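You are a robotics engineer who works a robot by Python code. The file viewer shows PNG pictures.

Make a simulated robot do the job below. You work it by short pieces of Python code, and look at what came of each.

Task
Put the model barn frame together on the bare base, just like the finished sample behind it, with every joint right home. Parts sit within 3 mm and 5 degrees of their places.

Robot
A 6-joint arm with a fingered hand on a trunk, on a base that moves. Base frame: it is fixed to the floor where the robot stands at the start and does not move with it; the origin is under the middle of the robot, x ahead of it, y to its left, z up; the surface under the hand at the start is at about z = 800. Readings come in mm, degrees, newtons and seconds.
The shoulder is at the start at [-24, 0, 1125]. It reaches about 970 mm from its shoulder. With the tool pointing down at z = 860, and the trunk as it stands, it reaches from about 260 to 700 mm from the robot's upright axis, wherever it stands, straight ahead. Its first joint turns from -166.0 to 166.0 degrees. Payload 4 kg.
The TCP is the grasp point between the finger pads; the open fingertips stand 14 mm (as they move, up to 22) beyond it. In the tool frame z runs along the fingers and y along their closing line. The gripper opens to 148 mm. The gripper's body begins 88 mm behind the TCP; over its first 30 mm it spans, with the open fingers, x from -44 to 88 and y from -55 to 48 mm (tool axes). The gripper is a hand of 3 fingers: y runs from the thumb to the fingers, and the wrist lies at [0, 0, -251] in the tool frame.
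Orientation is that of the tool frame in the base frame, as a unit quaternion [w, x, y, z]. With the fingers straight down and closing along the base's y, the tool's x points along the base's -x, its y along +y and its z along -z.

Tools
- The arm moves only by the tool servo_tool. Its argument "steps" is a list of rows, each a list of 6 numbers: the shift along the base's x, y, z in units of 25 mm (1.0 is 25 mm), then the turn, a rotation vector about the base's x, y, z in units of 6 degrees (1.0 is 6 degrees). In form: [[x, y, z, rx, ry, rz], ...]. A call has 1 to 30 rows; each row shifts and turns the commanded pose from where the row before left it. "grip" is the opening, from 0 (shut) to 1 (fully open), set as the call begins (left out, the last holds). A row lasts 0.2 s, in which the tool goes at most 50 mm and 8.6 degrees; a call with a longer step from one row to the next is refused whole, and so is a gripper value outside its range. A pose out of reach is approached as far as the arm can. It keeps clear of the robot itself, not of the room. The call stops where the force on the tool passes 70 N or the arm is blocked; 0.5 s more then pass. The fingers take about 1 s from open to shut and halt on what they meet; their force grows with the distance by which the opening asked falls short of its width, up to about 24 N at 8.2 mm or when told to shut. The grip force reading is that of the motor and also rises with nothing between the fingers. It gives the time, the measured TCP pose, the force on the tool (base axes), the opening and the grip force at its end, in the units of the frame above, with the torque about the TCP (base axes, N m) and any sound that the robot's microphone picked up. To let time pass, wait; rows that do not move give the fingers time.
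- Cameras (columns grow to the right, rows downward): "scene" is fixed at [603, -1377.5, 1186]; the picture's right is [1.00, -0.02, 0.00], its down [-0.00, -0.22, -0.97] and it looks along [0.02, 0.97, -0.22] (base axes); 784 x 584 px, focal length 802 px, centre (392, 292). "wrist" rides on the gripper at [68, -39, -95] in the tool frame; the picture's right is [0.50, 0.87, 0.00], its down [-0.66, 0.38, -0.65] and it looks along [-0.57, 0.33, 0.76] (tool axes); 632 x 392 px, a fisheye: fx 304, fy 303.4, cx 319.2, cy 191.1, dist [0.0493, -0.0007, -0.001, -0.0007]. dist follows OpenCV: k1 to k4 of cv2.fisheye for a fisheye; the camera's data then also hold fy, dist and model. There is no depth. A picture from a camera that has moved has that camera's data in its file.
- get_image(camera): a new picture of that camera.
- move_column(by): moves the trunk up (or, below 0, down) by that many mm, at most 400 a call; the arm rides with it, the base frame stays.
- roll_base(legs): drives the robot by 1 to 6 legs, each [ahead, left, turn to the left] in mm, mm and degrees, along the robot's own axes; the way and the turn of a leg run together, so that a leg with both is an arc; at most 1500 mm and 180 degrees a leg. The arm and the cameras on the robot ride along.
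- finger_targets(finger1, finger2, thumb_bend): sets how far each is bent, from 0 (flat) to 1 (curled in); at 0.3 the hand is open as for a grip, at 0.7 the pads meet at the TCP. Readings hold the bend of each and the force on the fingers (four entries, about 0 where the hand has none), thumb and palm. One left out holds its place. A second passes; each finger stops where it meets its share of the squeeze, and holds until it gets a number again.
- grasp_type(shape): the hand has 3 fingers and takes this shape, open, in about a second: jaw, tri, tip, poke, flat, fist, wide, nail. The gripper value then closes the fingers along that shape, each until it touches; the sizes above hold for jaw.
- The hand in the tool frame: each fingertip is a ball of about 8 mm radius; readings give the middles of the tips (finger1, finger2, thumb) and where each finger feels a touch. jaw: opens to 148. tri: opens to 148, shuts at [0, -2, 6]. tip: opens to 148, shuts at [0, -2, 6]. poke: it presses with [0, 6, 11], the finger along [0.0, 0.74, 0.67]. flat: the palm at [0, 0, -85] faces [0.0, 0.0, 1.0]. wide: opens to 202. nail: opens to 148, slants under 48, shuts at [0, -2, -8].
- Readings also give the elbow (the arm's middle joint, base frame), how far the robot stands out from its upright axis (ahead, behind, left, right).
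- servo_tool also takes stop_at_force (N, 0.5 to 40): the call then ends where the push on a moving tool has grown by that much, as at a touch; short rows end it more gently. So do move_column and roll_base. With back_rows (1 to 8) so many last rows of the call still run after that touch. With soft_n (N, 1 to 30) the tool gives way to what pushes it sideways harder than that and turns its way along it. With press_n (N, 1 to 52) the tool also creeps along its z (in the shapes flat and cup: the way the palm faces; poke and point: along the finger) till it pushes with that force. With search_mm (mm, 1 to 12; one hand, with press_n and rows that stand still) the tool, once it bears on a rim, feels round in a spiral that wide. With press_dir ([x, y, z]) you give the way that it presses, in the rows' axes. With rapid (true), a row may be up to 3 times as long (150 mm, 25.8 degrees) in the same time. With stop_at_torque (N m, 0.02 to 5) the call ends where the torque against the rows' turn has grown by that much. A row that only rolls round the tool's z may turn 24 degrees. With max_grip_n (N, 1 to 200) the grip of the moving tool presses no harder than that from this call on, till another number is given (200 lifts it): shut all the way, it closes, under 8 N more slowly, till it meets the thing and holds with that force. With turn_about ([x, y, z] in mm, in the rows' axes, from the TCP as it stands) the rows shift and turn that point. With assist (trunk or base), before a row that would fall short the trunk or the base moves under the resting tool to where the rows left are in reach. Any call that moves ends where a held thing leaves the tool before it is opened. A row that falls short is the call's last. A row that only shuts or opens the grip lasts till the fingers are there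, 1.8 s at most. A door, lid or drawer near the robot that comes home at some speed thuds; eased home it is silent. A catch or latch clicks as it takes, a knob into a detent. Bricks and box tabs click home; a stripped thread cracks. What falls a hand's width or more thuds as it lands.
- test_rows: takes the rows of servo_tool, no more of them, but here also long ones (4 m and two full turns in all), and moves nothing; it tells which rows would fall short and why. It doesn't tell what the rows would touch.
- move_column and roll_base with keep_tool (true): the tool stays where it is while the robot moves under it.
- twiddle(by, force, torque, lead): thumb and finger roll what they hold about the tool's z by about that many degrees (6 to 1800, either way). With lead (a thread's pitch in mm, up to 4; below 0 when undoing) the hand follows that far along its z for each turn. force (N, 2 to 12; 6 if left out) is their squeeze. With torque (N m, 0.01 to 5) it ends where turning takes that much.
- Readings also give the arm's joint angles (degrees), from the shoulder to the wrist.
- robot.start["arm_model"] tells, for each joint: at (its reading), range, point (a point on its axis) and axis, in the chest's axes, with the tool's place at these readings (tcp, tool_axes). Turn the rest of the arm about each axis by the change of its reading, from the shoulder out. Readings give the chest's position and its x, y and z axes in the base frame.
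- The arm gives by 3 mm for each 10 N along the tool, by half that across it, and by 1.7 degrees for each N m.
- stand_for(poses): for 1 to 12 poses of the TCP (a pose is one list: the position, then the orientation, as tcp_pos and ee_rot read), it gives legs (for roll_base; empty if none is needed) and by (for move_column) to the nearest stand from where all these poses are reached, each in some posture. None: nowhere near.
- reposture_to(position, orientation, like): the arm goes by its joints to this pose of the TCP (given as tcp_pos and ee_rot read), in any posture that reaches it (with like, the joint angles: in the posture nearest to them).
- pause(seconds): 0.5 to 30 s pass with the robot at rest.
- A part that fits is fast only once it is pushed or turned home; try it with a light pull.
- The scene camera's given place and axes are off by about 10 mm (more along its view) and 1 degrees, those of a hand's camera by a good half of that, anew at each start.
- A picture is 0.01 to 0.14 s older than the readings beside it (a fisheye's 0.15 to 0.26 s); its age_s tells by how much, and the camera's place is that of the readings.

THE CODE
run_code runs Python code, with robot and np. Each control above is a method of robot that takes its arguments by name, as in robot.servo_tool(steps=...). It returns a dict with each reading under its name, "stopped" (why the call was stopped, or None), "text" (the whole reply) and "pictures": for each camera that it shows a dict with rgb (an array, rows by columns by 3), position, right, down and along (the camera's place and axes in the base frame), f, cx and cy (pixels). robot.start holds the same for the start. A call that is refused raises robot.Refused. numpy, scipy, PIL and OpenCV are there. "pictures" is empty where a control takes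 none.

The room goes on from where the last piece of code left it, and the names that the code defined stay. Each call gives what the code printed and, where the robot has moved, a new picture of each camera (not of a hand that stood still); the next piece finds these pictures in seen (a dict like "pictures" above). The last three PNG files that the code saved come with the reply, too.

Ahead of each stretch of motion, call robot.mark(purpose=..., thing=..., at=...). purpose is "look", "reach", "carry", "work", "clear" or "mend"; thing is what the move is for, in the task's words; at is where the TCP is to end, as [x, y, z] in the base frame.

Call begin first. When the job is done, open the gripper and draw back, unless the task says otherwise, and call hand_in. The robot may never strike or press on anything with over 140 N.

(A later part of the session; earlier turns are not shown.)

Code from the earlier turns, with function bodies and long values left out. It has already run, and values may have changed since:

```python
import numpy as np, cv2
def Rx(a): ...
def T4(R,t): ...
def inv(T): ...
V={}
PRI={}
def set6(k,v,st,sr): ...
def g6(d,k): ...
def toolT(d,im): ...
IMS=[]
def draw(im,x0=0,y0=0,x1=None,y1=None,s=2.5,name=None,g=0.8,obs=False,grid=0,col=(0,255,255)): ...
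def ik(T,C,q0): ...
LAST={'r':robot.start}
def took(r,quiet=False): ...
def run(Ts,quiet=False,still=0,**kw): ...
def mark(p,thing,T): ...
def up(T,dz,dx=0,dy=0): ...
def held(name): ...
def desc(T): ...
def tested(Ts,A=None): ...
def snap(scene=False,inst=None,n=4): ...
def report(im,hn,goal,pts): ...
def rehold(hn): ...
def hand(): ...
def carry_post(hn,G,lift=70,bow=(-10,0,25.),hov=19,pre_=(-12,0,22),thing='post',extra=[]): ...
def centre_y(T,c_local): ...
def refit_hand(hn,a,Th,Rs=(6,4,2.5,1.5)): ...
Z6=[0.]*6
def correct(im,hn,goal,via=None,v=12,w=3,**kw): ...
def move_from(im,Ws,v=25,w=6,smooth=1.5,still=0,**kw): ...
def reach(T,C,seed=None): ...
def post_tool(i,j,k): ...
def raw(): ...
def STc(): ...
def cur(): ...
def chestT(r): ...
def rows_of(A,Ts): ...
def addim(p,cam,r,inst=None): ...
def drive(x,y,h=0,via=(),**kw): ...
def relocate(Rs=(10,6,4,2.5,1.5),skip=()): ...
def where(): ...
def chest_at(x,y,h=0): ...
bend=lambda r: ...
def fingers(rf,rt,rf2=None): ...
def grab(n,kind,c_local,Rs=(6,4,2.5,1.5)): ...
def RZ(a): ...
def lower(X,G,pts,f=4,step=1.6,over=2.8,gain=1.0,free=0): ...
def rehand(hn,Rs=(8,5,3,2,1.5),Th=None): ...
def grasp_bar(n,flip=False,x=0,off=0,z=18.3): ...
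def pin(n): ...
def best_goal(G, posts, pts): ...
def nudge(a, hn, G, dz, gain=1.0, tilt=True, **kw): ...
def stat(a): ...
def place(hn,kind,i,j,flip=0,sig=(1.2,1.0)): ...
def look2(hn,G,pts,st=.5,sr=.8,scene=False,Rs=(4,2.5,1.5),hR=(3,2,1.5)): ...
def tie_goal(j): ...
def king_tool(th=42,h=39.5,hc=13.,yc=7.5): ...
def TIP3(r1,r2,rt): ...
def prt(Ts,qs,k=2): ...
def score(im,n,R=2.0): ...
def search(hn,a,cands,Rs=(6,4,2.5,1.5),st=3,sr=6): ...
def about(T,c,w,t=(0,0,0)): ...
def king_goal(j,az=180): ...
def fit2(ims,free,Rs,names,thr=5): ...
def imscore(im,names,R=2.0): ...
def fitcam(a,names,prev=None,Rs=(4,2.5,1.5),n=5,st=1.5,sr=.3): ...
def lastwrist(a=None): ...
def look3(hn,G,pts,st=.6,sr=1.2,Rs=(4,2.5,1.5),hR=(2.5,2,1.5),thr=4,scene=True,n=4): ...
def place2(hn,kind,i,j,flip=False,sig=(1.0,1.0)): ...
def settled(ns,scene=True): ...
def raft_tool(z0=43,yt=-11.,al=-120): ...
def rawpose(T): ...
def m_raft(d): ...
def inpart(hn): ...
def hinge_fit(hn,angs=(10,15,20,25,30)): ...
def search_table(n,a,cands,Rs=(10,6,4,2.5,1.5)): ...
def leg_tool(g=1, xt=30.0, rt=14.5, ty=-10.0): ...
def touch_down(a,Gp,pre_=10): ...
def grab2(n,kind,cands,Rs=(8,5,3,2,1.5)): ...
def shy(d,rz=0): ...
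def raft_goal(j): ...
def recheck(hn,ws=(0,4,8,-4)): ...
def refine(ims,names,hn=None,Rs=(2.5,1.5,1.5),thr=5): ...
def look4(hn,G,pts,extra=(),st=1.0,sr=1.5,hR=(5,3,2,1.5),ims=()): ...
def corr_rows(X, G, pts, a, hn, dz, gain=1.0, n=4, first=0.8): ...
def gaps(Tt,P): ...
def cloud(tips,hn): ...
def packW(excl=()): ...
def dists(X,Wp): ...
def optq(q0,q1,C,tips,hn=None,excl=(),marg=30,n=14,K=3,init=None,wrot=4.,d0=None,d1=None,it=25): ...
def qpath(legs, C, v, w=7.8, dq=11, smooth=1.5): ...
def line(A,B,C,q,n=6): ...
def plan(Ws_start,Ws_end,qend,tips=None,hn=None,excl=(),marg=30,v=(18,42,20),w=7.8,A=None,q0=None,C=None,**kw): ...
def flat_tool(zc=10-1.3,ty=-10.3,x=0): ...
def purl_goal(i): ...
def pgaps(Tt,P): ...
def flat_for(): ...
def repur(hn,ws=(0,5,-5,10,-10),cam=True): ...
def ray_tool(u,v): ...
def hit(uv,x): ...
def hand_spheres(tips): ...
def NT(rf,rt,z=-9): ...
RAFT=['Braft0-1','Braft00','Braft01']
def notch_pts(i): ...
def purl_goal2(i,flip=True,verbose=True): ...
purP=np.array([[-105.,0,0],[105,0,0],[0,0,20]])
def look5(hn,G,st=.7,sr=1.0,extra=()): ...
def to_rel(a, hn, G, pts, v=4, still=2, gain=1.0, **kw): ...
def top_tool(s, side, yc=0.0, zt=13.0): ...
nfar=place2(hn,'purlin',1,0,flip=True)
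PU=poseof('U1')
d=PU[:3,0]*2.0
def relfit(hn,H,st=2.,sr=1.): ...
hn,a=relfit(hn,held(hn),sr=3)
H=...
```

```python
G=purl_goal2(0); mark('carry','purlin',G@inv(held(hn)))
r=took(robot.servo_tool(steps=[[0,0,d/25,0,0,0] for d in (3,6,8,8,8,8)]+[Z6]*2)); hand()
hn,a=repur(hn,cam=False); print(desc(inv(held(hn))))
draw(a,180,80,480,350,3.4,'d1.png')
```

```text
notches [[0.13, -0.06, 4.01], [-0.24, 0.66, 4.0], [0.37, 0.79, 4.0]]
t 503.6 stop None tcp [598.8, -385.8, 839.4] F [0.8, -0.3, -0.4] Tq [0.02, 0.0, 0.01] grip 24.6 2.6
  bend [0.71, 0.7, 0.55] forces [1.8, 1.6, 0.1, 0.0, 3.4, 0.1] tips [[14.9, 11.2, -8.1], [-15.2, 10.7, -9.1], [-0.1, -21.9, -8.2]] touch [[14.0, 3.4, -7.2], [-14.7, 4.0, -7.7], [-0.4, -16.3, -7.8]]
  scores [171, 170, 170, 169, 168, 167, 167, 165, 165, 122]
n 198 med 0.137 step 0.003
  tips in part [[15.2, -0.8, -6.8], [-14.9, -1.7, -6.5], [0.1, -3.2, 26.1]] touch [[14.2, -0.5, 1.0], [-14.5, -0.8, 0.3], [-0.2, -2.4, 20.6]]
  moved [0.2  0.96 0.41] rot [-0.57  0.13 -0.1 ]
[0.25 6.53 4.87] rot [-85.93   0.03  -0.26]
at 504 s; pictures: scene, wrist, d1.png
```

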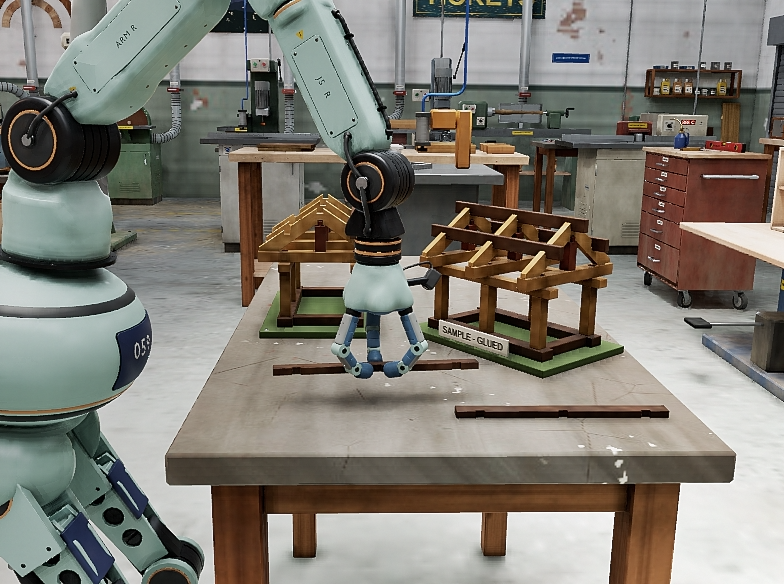

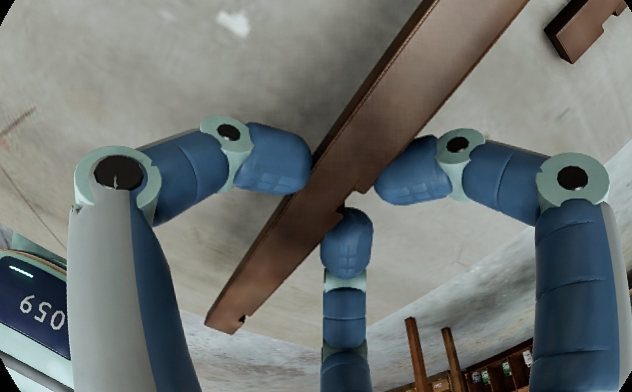

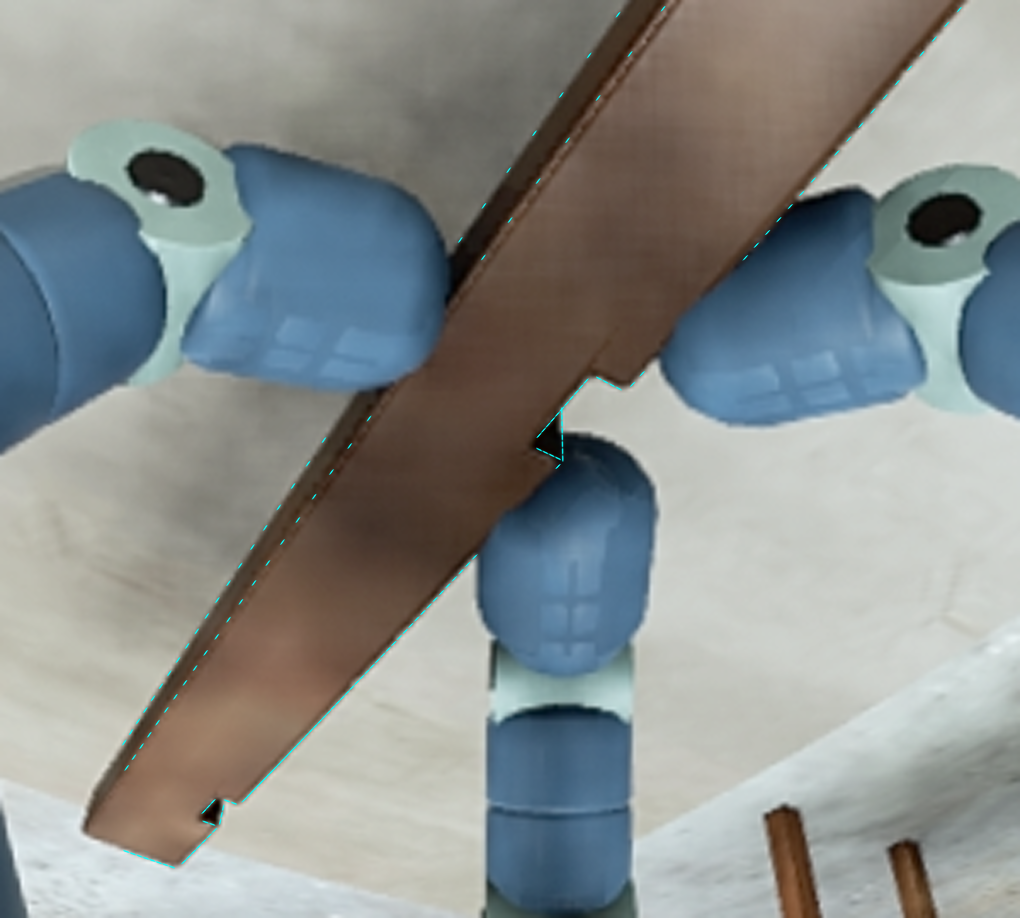

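```python
C=chestT(LAST['r']); A=cur(); Hi=inv(held(hn)); Tpl=G@Hi
qpl,e=ik(Tpl,C,np.array([-67,45,0,141,-114,100,5.])); print(qpl.round(),e, desc(Tpl))
Th=up(Tpl,33)
Ts,qs,c=plan(up(A,45),[up(Tpl,62,-6),Th],qpl,hn=hn,marg=32,v=(20,38,14),w=7)
ok=tested(Ts); print(np.array([t[:3,3] for t in Ts[::2]]).round().astype(int).tolist()); print(qs[::3].round().astype(int).tolist())
```

```text
[ -66.   48.    0.  140. -113.  105.    7.] 3.498143352587209e-12 [ 501.9    46.85 1004.31] rot [-66.97  65.27 -70.25]
  cost 46463 ends 82.8 23.7
  rows 41 min [ -69.   21.    0.  110. -113.   28.    0.] max [ 20.  41.   0. 143.   6. 103.  64.] end [ -67.   41.    0.  142. -113.  103.    3.]
  clear: Braft00-f22 5.2 @38, Braft01-held 14.9 @38, Braft00-held 14.9 @38, Braft0-1-held 14.9 @38, Braft0-1-palm 24.3 @19, Bking00-f22 24.4 @38
  test: every row is in reach
[[599, -387, 845], [598, -384, 880], [590, -359, 900], [580, -339, 919], [570, -322, 941], [560, -306, 963], [549, -287, 984], [536, -266, 1004], [524, -244, 1022], [512, -220, 1039], [501, -195, 1054], [492, -168, 1067], [486, -141, 1079], [483, -112, 1088], [483, -82, 1093], [486, -52, 1095], [491, -23, 1092], [496, 6, 1085], [497, 33, 1074], [498, 47, 1054], [502, 47, 1037]]
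[[20, 34, 0, 110, 6, 28, 59], [17, 29, 0, 110, 0, 36, 60], [8, 26, 0, 110, -14, 45, 63], [-1, 23, 0, 111, -28, 55, 64], [-12, 22, 0, 114, -39, 64, 64], [-23, 21, 0, 118, -47, 73, 62], [-34, 22, 0, 122, -53, 82, 58], [-45, 23, 0, 126, -58, 89, 52], [-54, 26, 0, 129, -63, 95, 45], [-62, 29, 0, 132, -71, 100, 36], [-67, 32, 0, 135, -80, 102, 26], [-69, 34, 0, 138, -93, 103, 15], [-69, 35, 0, 142, -107, 102, 3], [-67, 41, 0, 142, -113, 103, 2]]
at 504 s; pictures: scene, wrist
```

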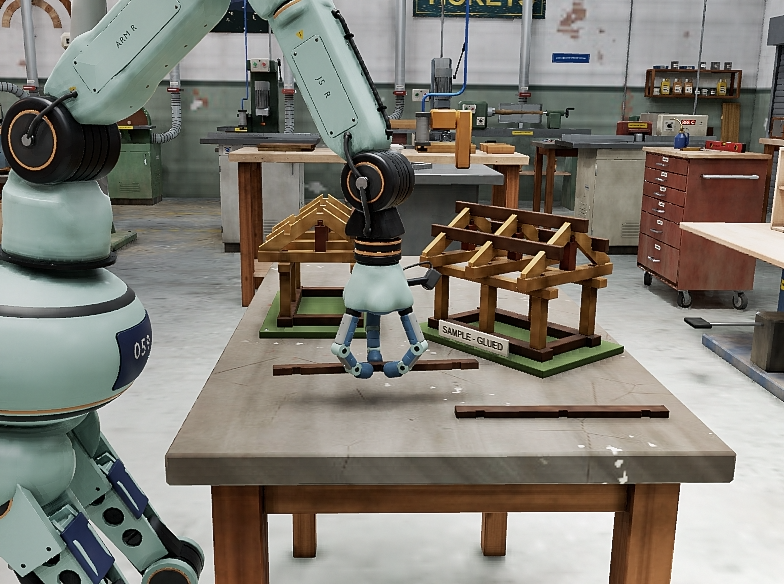

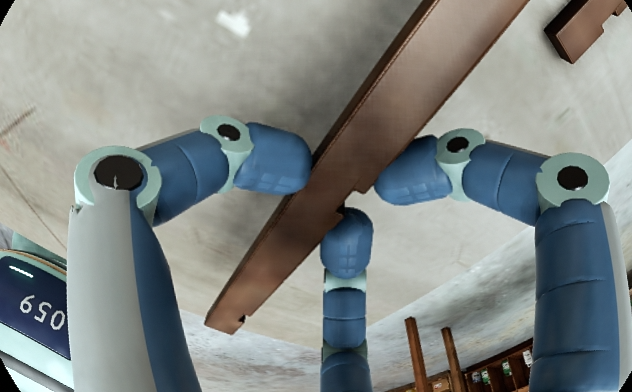

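```python
Th=up(Tpl,35)
Ts,qs,c=plan(up(A,45),[up(Tpl,62,-6),Th],qpl,hn=hn,marg=32,v=(20,38,14),w=7.4)
ok=tested(Ts+[up(Tpl,15),Tpl])
if ok and c>4:
    r=run(Ts,still=2); hand(); print(LAST['r']['joint angles'])
    Hp=held(hn); hn,a=repur(hn,ws=(0,4,-4))
    hn,a,b,X=look5(hn,G)
    draw(b,245,150,405,345,5,'d2.png'); draw(a,100,0,560,392,2.2,'d1.png')
```

```text
cost 46463 ends 82.8 23.7
  rows 39 min [ -69.   21.    0.  110. -113.   28.    1.] max [ 20.  41.   0. 143.   6. 103.  64.] end [ -67.   41.    0.  142. -113.  103.    3.]
  clear: Braft00-f22 6.2 @36, Braft00-held 16.4 @36, Braft01-held 16.4 @36, Braft0-1-held 16.4 @36, Braft0-1-palm 24.2 @18, Bking00-f22 26.2 @36
  test: every row is in reach
t 508.3 stop None tcp [496.8, -180.0, 1060.1] F [-0.1, -0.2, -0.3] Tq [-0.01, -0.02, 0.04] grip 24.9 3.4
t 512.3 stop None tcp [502.5, 47.3, 1039.9] F [0.2, 0.3, 0.2] Tq [-0.01, 0.01, 0.02] grip 24.9 2.8
  bend [0.71, 0.7, 0.56] forces [1.9, 1.8, 0.0, 0.0, 3.2, 0.0] tips [[15.1, 10.4, -8.9], [-14.3, 9.8, -9.3], [-0.1, -21.9, -8.2]] touch [[14.8, 4.4, -8.0], [-15.2, 5.0, -7.9], [0.0, -16.6, -8.1]]
[-66.7, 40.8, 0.0, 142.1, -113.9, 102.8, 2.6]
n 1181 med 0.315 step 0.001
  cam scores [634, 634] [ 0.39 -0.67 -0.35 -0.21  0.12  0.13]
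  scores [157, 156, 156, 155, 154, 153]
n 188 med 0.129 step 0.002
  tips in part [[15.3, -2.0, -6.3], [-14.1, -2.6, -5.7], [0.1, -3.2, 26.0]] touch [[15.0, -1.5, -0.3], [-15.0, -1.5, -0.8], [0.2, -2.8, 20.7]]
  moved [0.08 0.41 0.19] rot [ 0.87 -0.22 -0.5 ]
n 1183 med 0.311 step 0.001
  cam scores [634, 627, 626] [ 0.4  -0.67 -0.36 -0.21  0.12  0.13]
n 211 med 0.148 step 0.004
  rel [-0.1   1.01 35.66] rot [ 0.61  0.   -0.6 ]  pts [[-0.09, 2.11, 35.67], [-0.11, -0.08, 35.65], [-0.1, 0.8, 35.66]]
  moved in hand [ 0.14 -0.2   0.09] rot [ 0.01 -0.04 -0.08] tips [[15.0, -0.9, 29.2], [-14.4, -1.2, 29.8], [-0.1, -2.3, 61.5]]
at 512 s; pictures: scene, wrist, d2.png, d1.png
```

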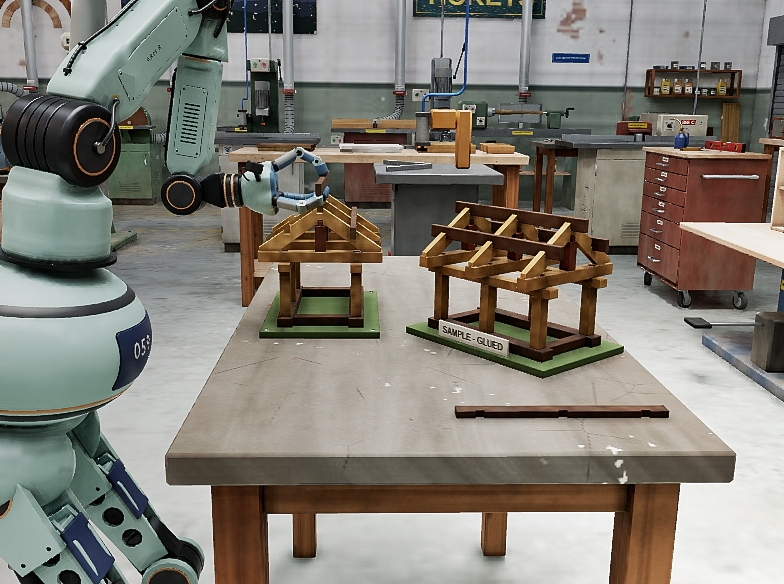

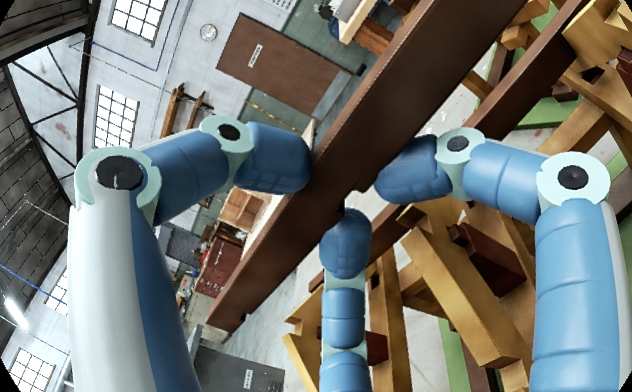

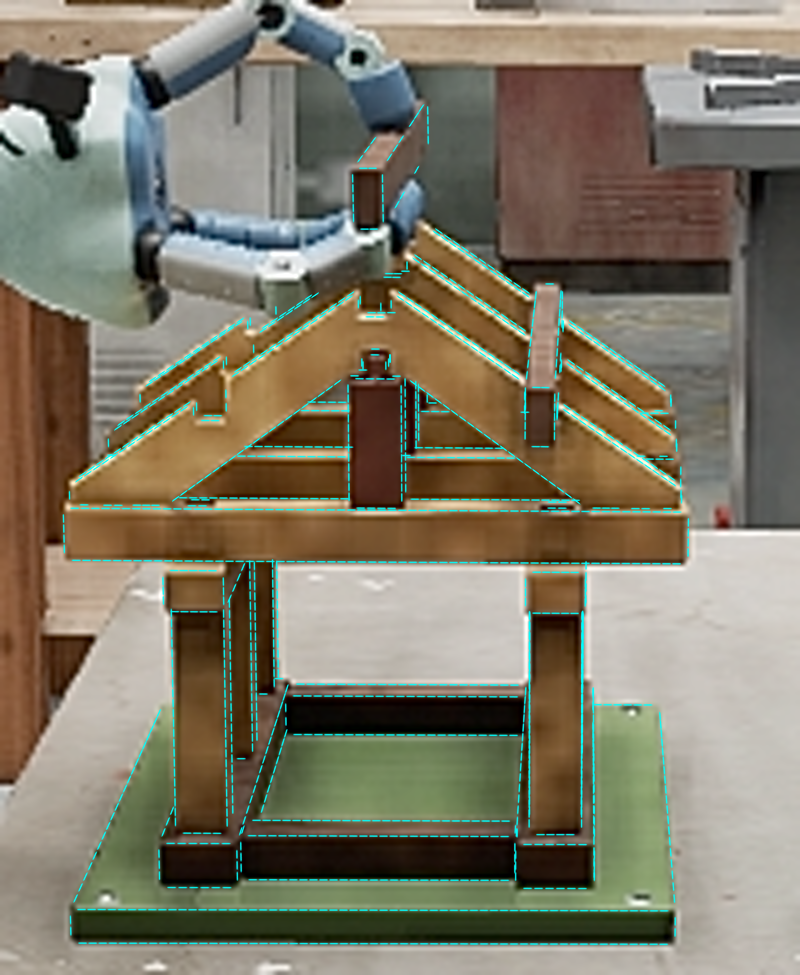

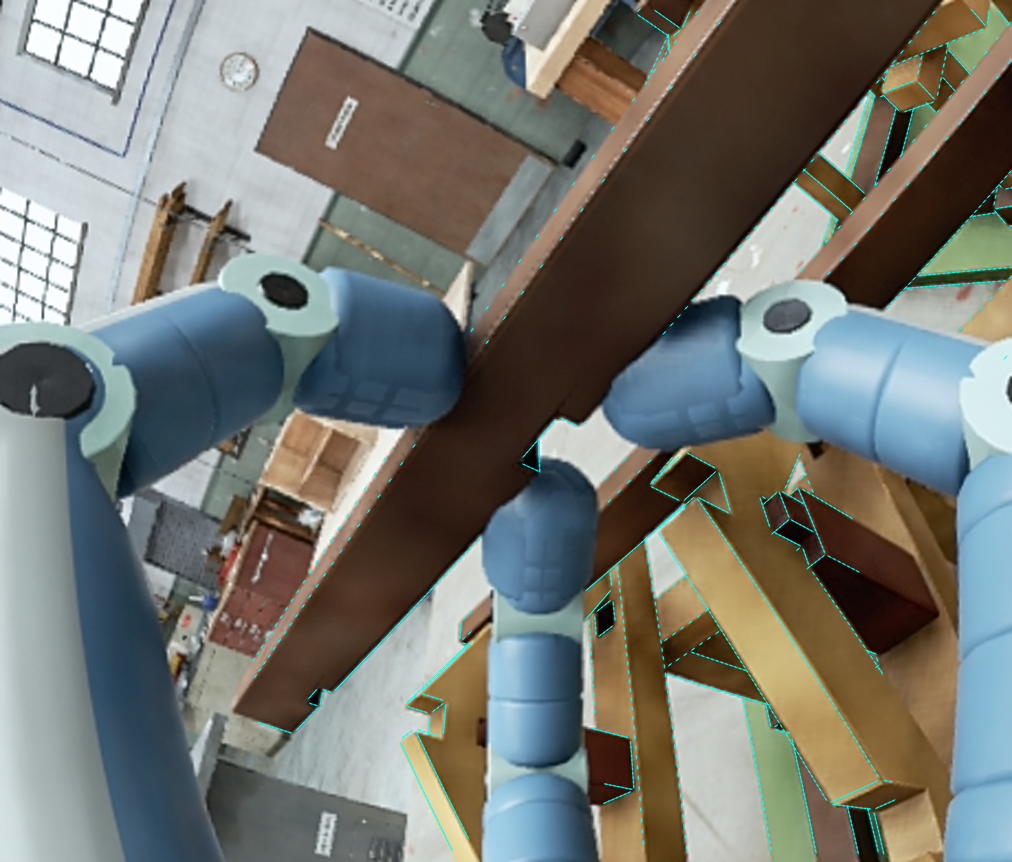

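```python
print(RAFT, [ (n_,[round(PRI[f'{n_}.{i}'][1],2) for i in range(6)]) for n_ in RAFT])
recent=[im for im in IMS if im['id'] in (a['id'],)]
print([(im['id'],im['cam'],nfar in im['inst']) for im in IMS[-16:]])
use=[im for im in IMS if nfar in im['inst'] and (im['id']==a['id'] or im['id']==min(x['id'] for x in IMS if nfar in x['inst']))]
print([(im['id'],im['cam']) for im in use])
for n_ in RAFT: print(n_,g6(V,n_).round(2)); set6(n_,g6(V,n_),.35,.35)
refine(use,RAFT)
G=purl_goal2(0); X=report(a,hn,G,purP)
```

```text
['Braft0-1', 'Braft00', 'Braft01'] [('Braft0-1', [0.5, 0.5, 0.05, 0.04, 0.04, 1.5]), ('Braft00', [0.5, 0.5, 0.05, 0.04, 0.04, 1.5]), ('Braft01', [0.5, 0.5, 0.05, 0.04, 0.04, 1.5])]
[(283, 'scene', False), (285, 'wrist', False), (285, 'scene', False), (287, 'wrist', True), (287, 'scene', True), (289, 'wrist', True), (289, 'scene', True), (291, 'wrist', True), (292, 'wrist', True), (293, 'wrist', True), (294, 'wrist', True), (295, 'wrist', True), (296, 'wrist', True), (297, 'wrist', True), (298, 'wrist', True), (298, 'scene', True)]
[(287, 'wrist'), (287, 'scene'), (298, 'wrist'), (298, 'scene')]
Braft0-1 [-0.05 -0.13  0.01  0.   -0.02 -0.1 ]
Braft00 [ 0.66  0.24  0.    0.    0.   -0.52]
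Braft01 [ 0.79 -0.36  0.    0.    0.   -0.44]
n 9282 med 0.18 step 0.022
n 9287 med 0.18 step 0.004
   Braft0-1 [ 0.03  0.08  0.03  0.01  0.04 -0.12] [0.05, 0.13, 0.06, 0.16, 0.06, 0.09]
   Braft00 [ 0.08 -0.04  0.1   0.11 -0.06  0.11] [0.04, 0.11, 0.05, 0.13, 0.05, 0.07]
   Braft01 [ 0.84 -0.02 -0.31 -0.13 -0.33 -0.11] [0.07, 0.24, 0.08, 0.19, 0.07, 0.13]
  notches [[-0.07, 0.08, 4.03], [0.16, 0.01, 4.1], [-0.12, 0.47, 3.69]]
  rel [ 0.03  1.35 35.65] rot [ 0.61  0.   -0.7 ]  pts [[0.04, 2.63, 35.66], [0.03, 0.08, 35.64], [0.03, 1.14, 35.65]]
at 512 s; pictures: none, as the robot has not moved
```

```python
for n_ in RAFT:
    g=g6(V,n_); g[2]=0; g[4]=0
    for i,s in enumerate((.4,.4,.05,.25,.04,.5)): V[f'{n_}.{i}']=g[i]; PRI[f'{n_}.{i}']=(g[i],s)
refine(use,RAFT); G=purl_goal2(0); X=report(a,hn,G,purP)
r=to_rel(a,hn,G,[[0,0,30],[0,0,14]],v=3.5,stop_at_force=2.5); hand()
hn,a,b,X=look5(hn,G)
draw(b,290,165,370,245,12,'d2.png'); draw(a,100,0,560,392,2.2,'d1.png')
```

```text
n 9279 med 0.181 step 0.006
n 9286 med 0.181 step 0.002
   Braft0-1 [ 0.04  0.08  0.01  0.05  0.01 -0.12] [0.05, 0.12, 0.04, 0.14, 0.03, 0.08]
   Braft00 [ 0.07 -0.06  0.04  0.09 -0.01  0.09] [0.04, 0.1, 0.03, 0.11, 0.03, 0.06]
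   Braft01 [ 0.59 -0.05 -0.05 -0.16 -0.04 -0.06] [0.06, 0.22, 0.04, 0.17, 0.03, 0.12]
  notches [[-0.03, 0.06, 4.01], [0.16, 0.06, 4.04], [-0.12, 0.55, 3.95]]
  rel [ 0.06  1.34 35.61] rot [ 0.61  0.02 -0.68]  pts [[0.06, 2.58, 35.66], [0.05, 0.1, 35.56], [0.06, 1.12, 35.61]]
t 514.3 stop None tcp [500.4, 47.1, 1019.2] F [0.6, 0.0, -0.7] Tq [0.02, 0.0, -0.03] grip 24.9 3.3
  bend [0.71, 0.7, 0.56] forces [1.7, 1.8, 0.0, 0.0, 3.2, 0.0] tips [[15.1, 10.4, -8.9], [-14.3, 9.8, -9.3], [-0.1, -21.9, -8.2]] touch [[15.7, 4.4, -8.1], [-14.8, 4.5, -7.8], [0.0, -16.3, -8.6]]
n 1089 med 0.221 step 0.001
  cam scores [700, 700, 699] [-0.43 -0.02 -0.56 -0.15  0.13  0.  ]
n 206 med 0.196 step 0.002
  rel [-0.62 -0.66 14.58] rot [-0.32 -0.08 -0.23]  pts [[-0.62, -0.24, 14.44], [-0.62, -1.08, 14.72], [-0.64, -0.54, 14.58]]
  moved in hand [ 0.11 -0.22  0.17] rot [-0.34 -0.07 -0.05] tips [[14.4, -2.3, 8.0], [-15.0, -2.8, 8.6], [-0.7, -3.5, 40.3]]
at 514 s; pictures: scene, wrist, d2.png, d1.png
```

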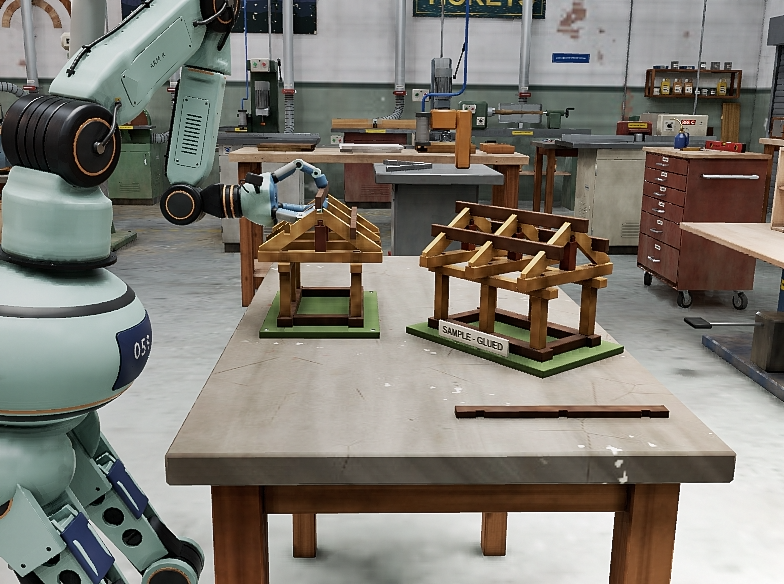

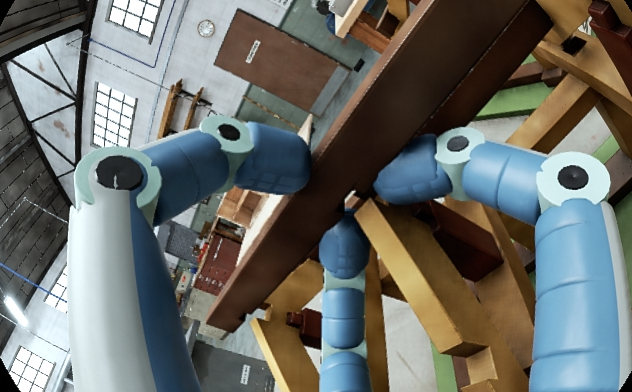

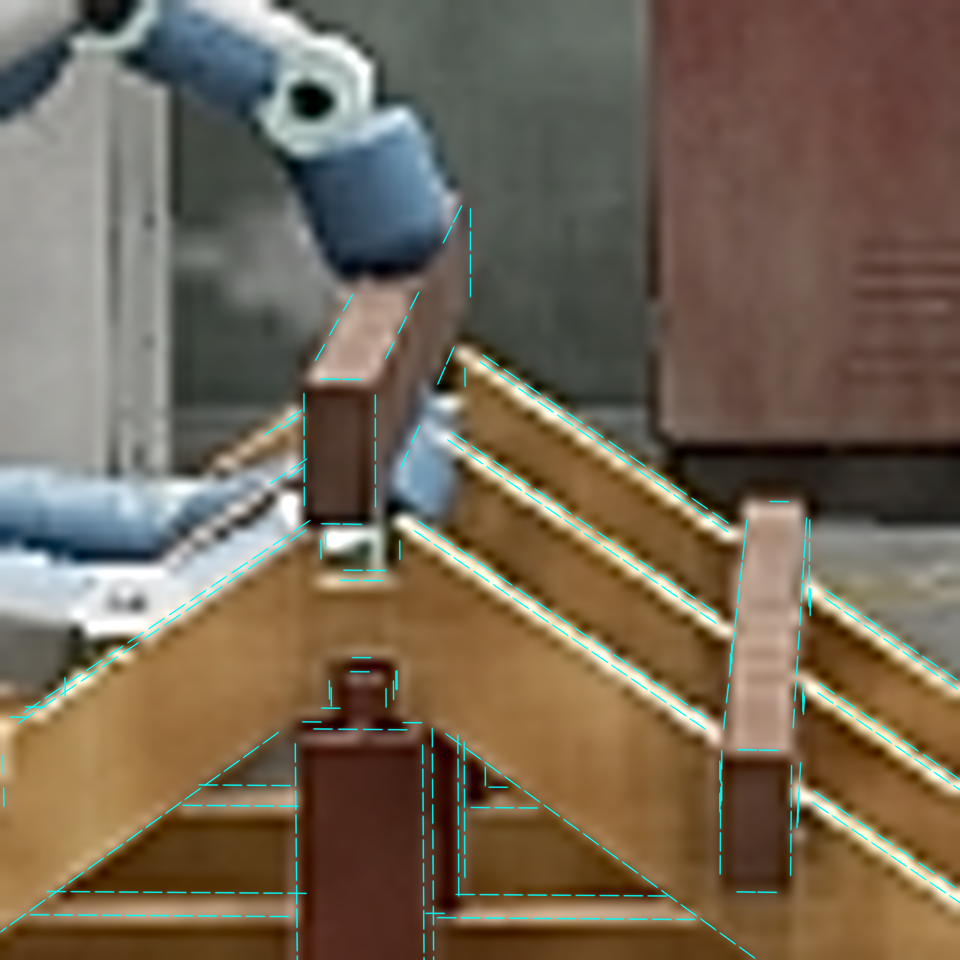

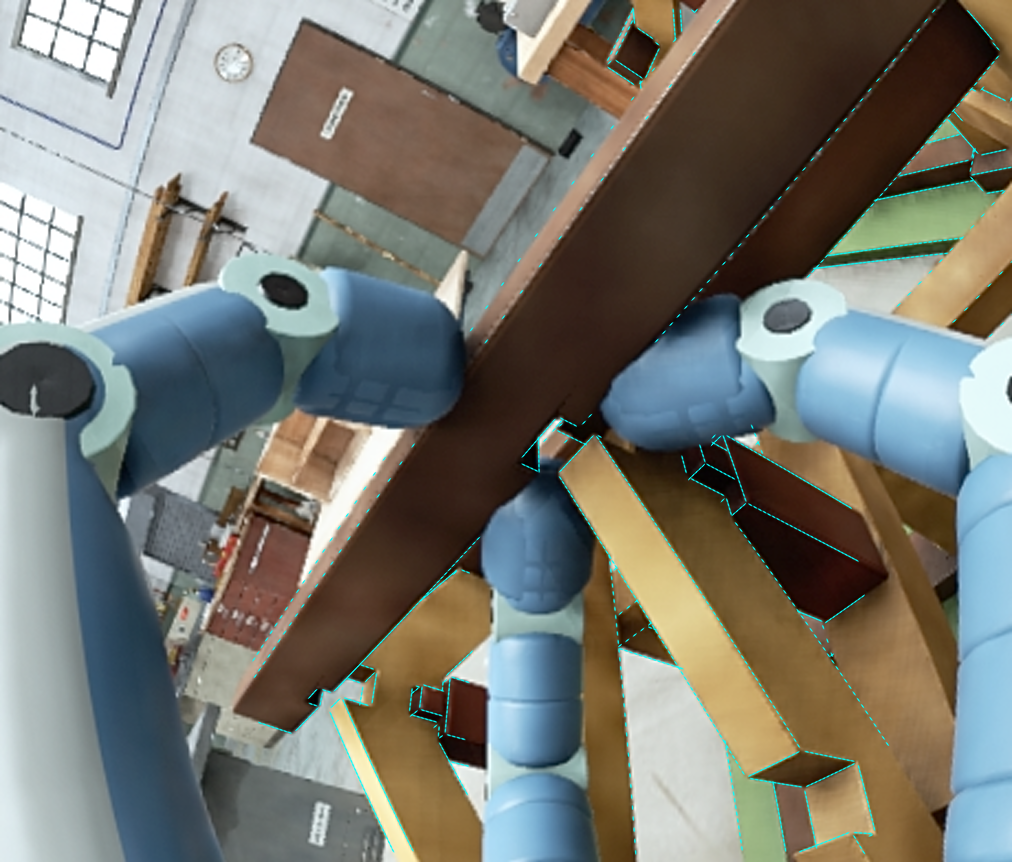

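```python
r=to_rel(a,hn,G,[[0,0,12.6]],v=.9,stop_at_force=2.5)
hn,a,b,X=look5(hn,G)
draw(b,290,165,370,245,12,'d2.png'); draw(a,220,150,420,350,5,'d1.png')
```

```text
t 515.5 stop None tcp [501.6, 48.9, 1016.4] F [-0.2, -0.2, 0.1] Tq [0.03, -0.02, -0.01] grip 24.9 3.2
n 1057 med 0.233 step 0.0
  cam scores [685, 684, 684] [ 0.54  0.06 -0.38 -0.22  0.08  0.06]
n 203 med 0.18 step 0.015
  rel [-0.44  0.35 12.17] rot [ 0.35 -0.07  0.36]  pts [[-0.43, -0.3, 12.04], [-0.44, 1.0, 12.3], [-0.46, 0.23, 12.17]]
  moved in hand [0.16 0.02 0.03] rot [0.2  0.02 0.04] tips [[14.4, -1.1, 5.5], [-15.0, -2.0, 6.2], [-0.7, -2.7, 37.8]]
at 516 s; pictures: scene, wrist, d2.png, d1.png
```

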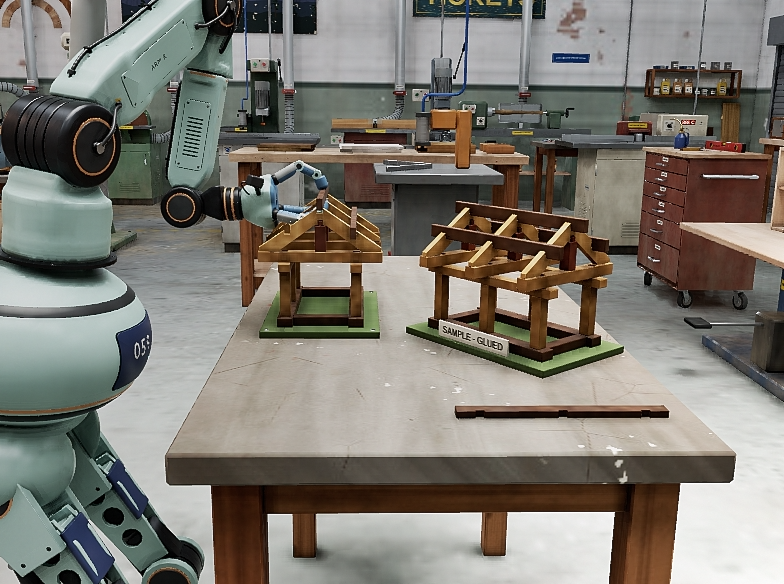

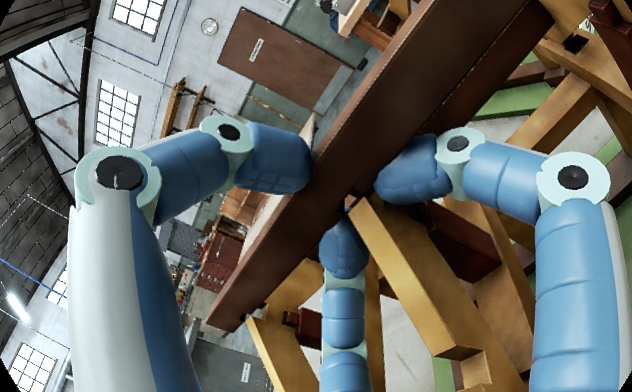

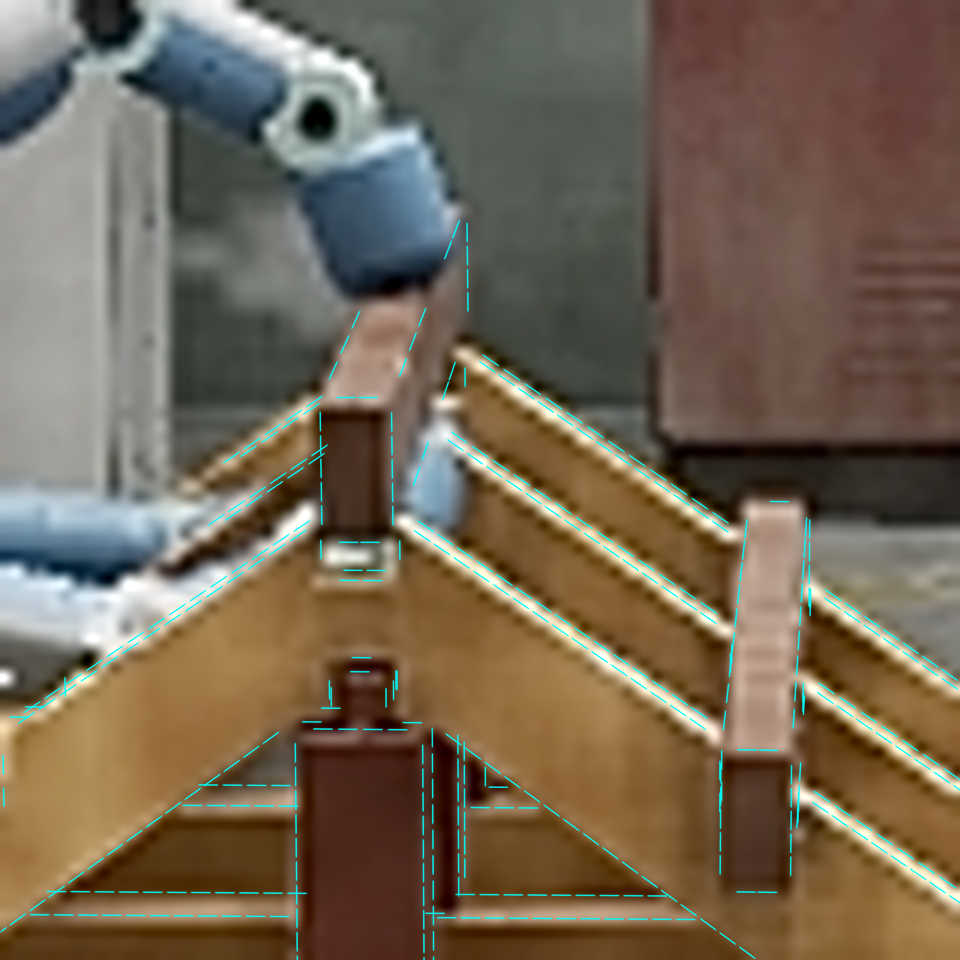

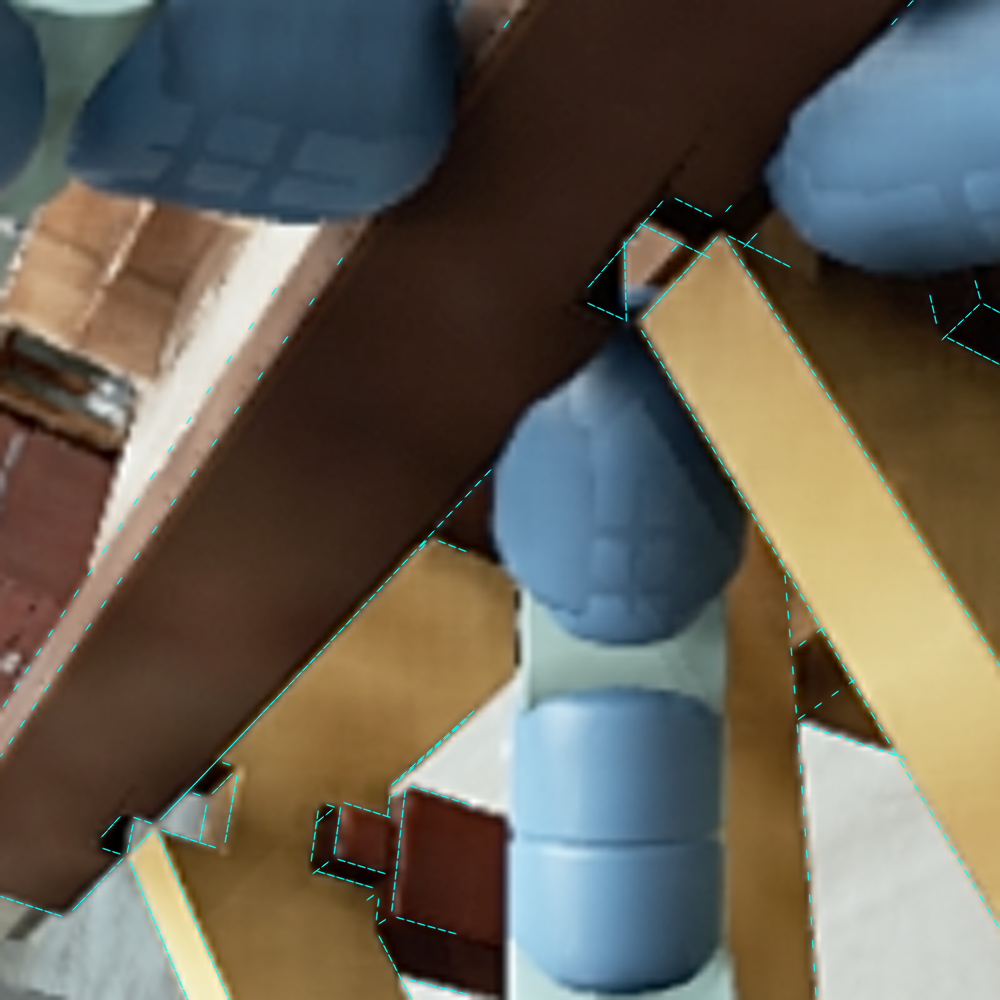

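```python
r=to_rel(a,hn,G,[[-.1,0.05,11.7],[-.1,0.05,9.5]],v=.9,stop_at_force=2,gain=.55)
hn,a,b,X=look5(hn,G); hand()
draw(b,290,165,370,245,12,'d2.png'); draw(a,220,150,420,350,5,'d1.png')
```

```text
t 516.9 stop None tcp [501.1, 46.7, 1014.7] F [-0.9, -0.2, -0.4] Tq [-0.01, 0.01, 0.01] grip 24.9 3.4
n 1106 med 0.228 step 0.0
  cam scores [722, 722, 721] [-0.07 -0.65 -0.45 -0.21  0.1   0.02]
n 199 med 0.19 step 0.013
  rel [ 0.47 -0.54 10.46] rot [-0.39 -0.16  0.09]  pts [[0.47, -0.71, 10.16], [0.47, -0.37, 10.75], [0.41, -0.4, 10.46]]
  moved in hand [-0.13  0.08 -0.05] rot [-0.4  -0.06  0.09] tips [[15.5, -2.2, 3.9], [-13.9, -2.9, 4.5], [0.3, -3.5, 36.2]]
  bend [0.7, 0.7, 0.56] forces [1.8, 1.9, 0.0, 0.0, 3.3, 0.0] tips [[15.1, 10.4, -8.9], [-14.3, 9.8, -9.3], [-0.1, -21.9, -8.2]] touch [[15.2, 4.2, -8.2], [-15.3, 4.2, -8.0], [-0.3, -16.7, -7.9]]
at 517 s; pictures: scene, wrist, d2.png, d1.png
```

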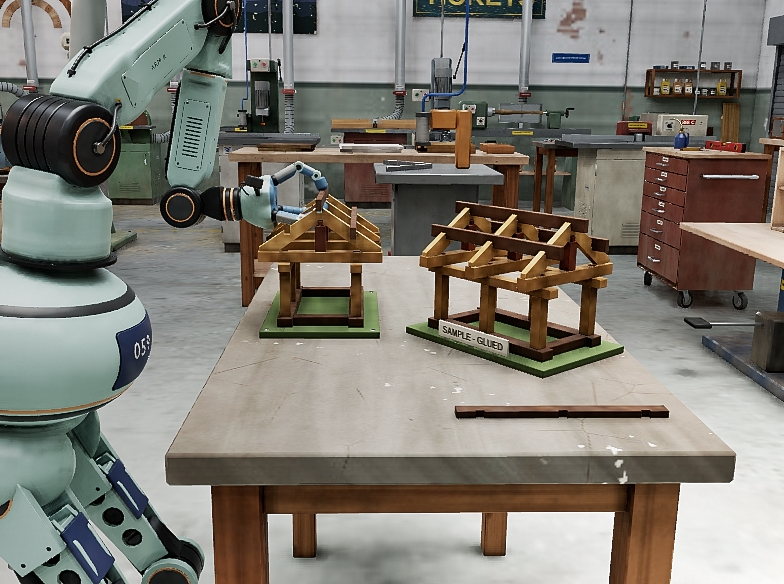

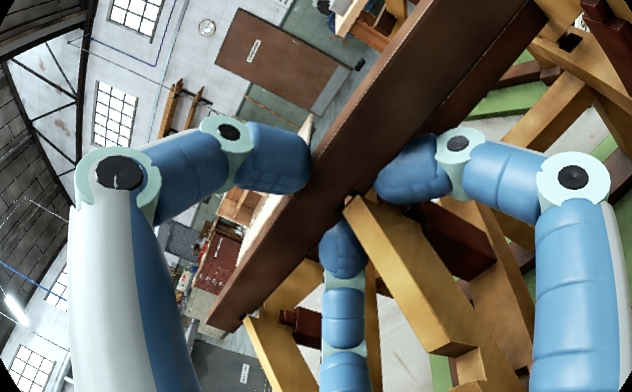

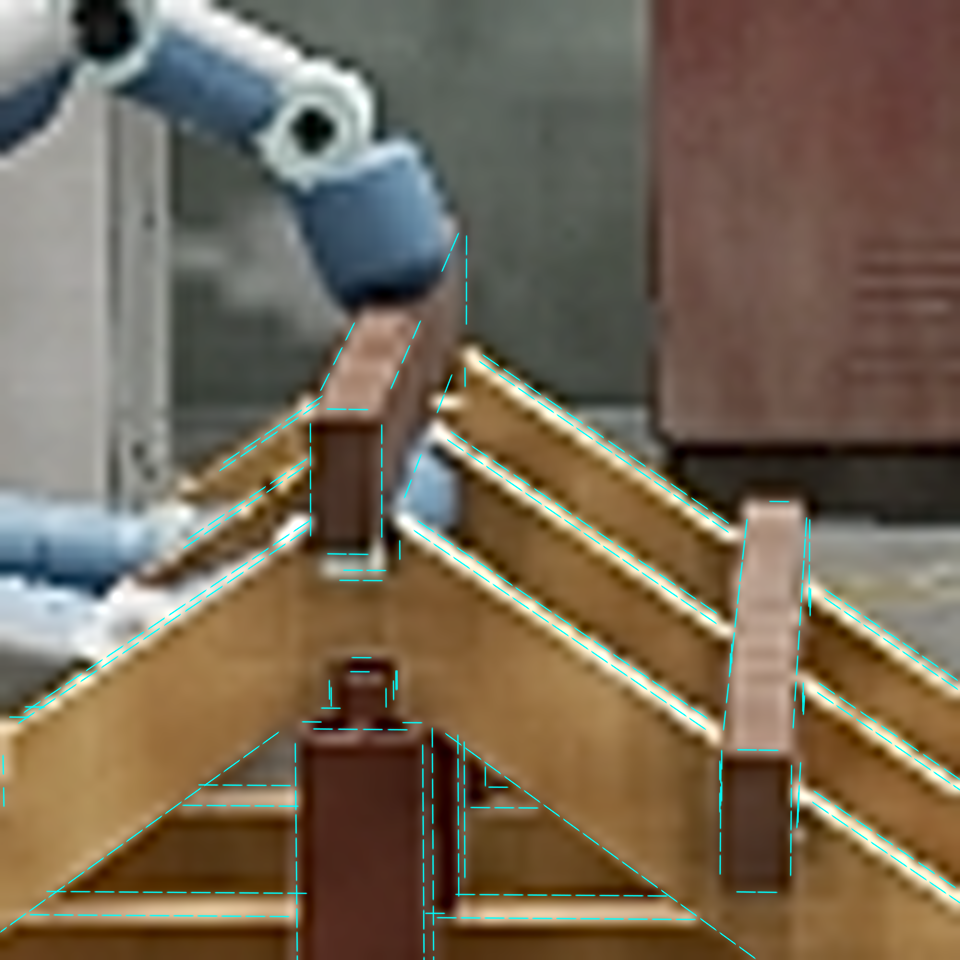

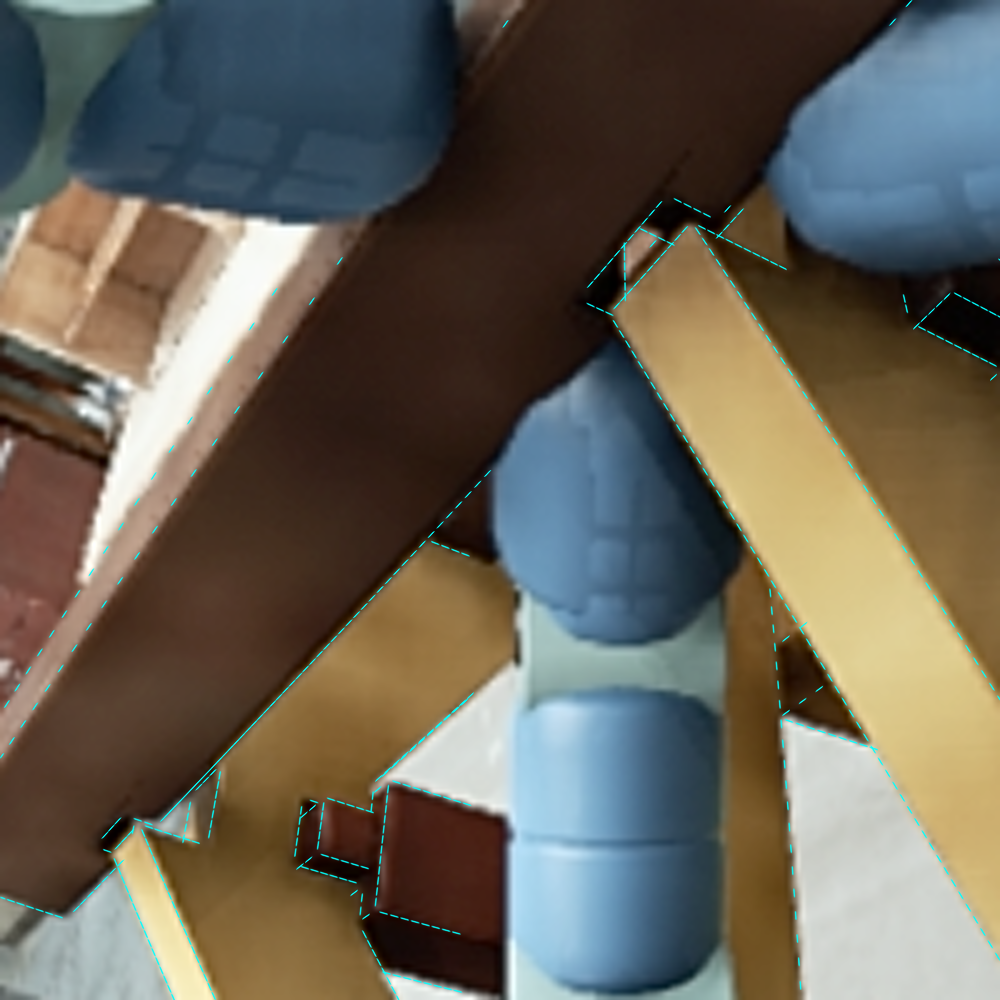

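```python
r=to_rel(a,hn,G,[[.25,-.25,9.3],[.2,-.2,5.8]],v=.9,stop_at_force=2,gain=0)
hn,a,b,X=look5(hn,G); hand()
draw(b,290,165,370,245,12,'d2.png'); draw(a,220,150,420,350,5,'d1.png')
```

```text
t 518.7 stop stopped in row 6: the force on the tool changed by as much as was asked; the commanded pose now lies on the row's line, as far along as the tool got tcp [501.0, 46.9, 1012.2] F [0.0, -1.2, 0.2] Tq [0.03, 0.01, 0.0] grip 25.5 3.2
n 1128 med 0.249 step 0.001
  cam scores [718, 716, 715] [ 0.36 -0.32  0.1  -0.22  0.14  0.05]
n 182 med 0.209 step 0.036
  rel [0.24 0.11 8.58] rot [ 0.08 -0.18 -0.12]  pts [[0.24, 0.33, 8.25], [0.24, -0.12, 8.91], [0.18, 0.08, 8.58]]
  moved in hand [-0.16 -0.33  0.56] rot [ 0.48 -0.03 -0.23] tips [[15.4, -1.2, 1.5], [-14.0, -1.9, 2.1], [-0.1, -2.7, 35.2]]
  bend [0.7, 0.7, 0.55] forces [1.9, 2.0, 0.1, 0.0, 3.5, 0.0] tips [[15.1, 10.4, -8.9], [-14.3, 9.8, -9.3], [-0.4, -23.3, -8.3]] touch [[14.8, 3.6, -6.7], [-13.9, 3.6, -6.6], [0.2, -17.6, -8.0]]
at 519 s; pictures: scene, wrist, d2.png, d1.png
```

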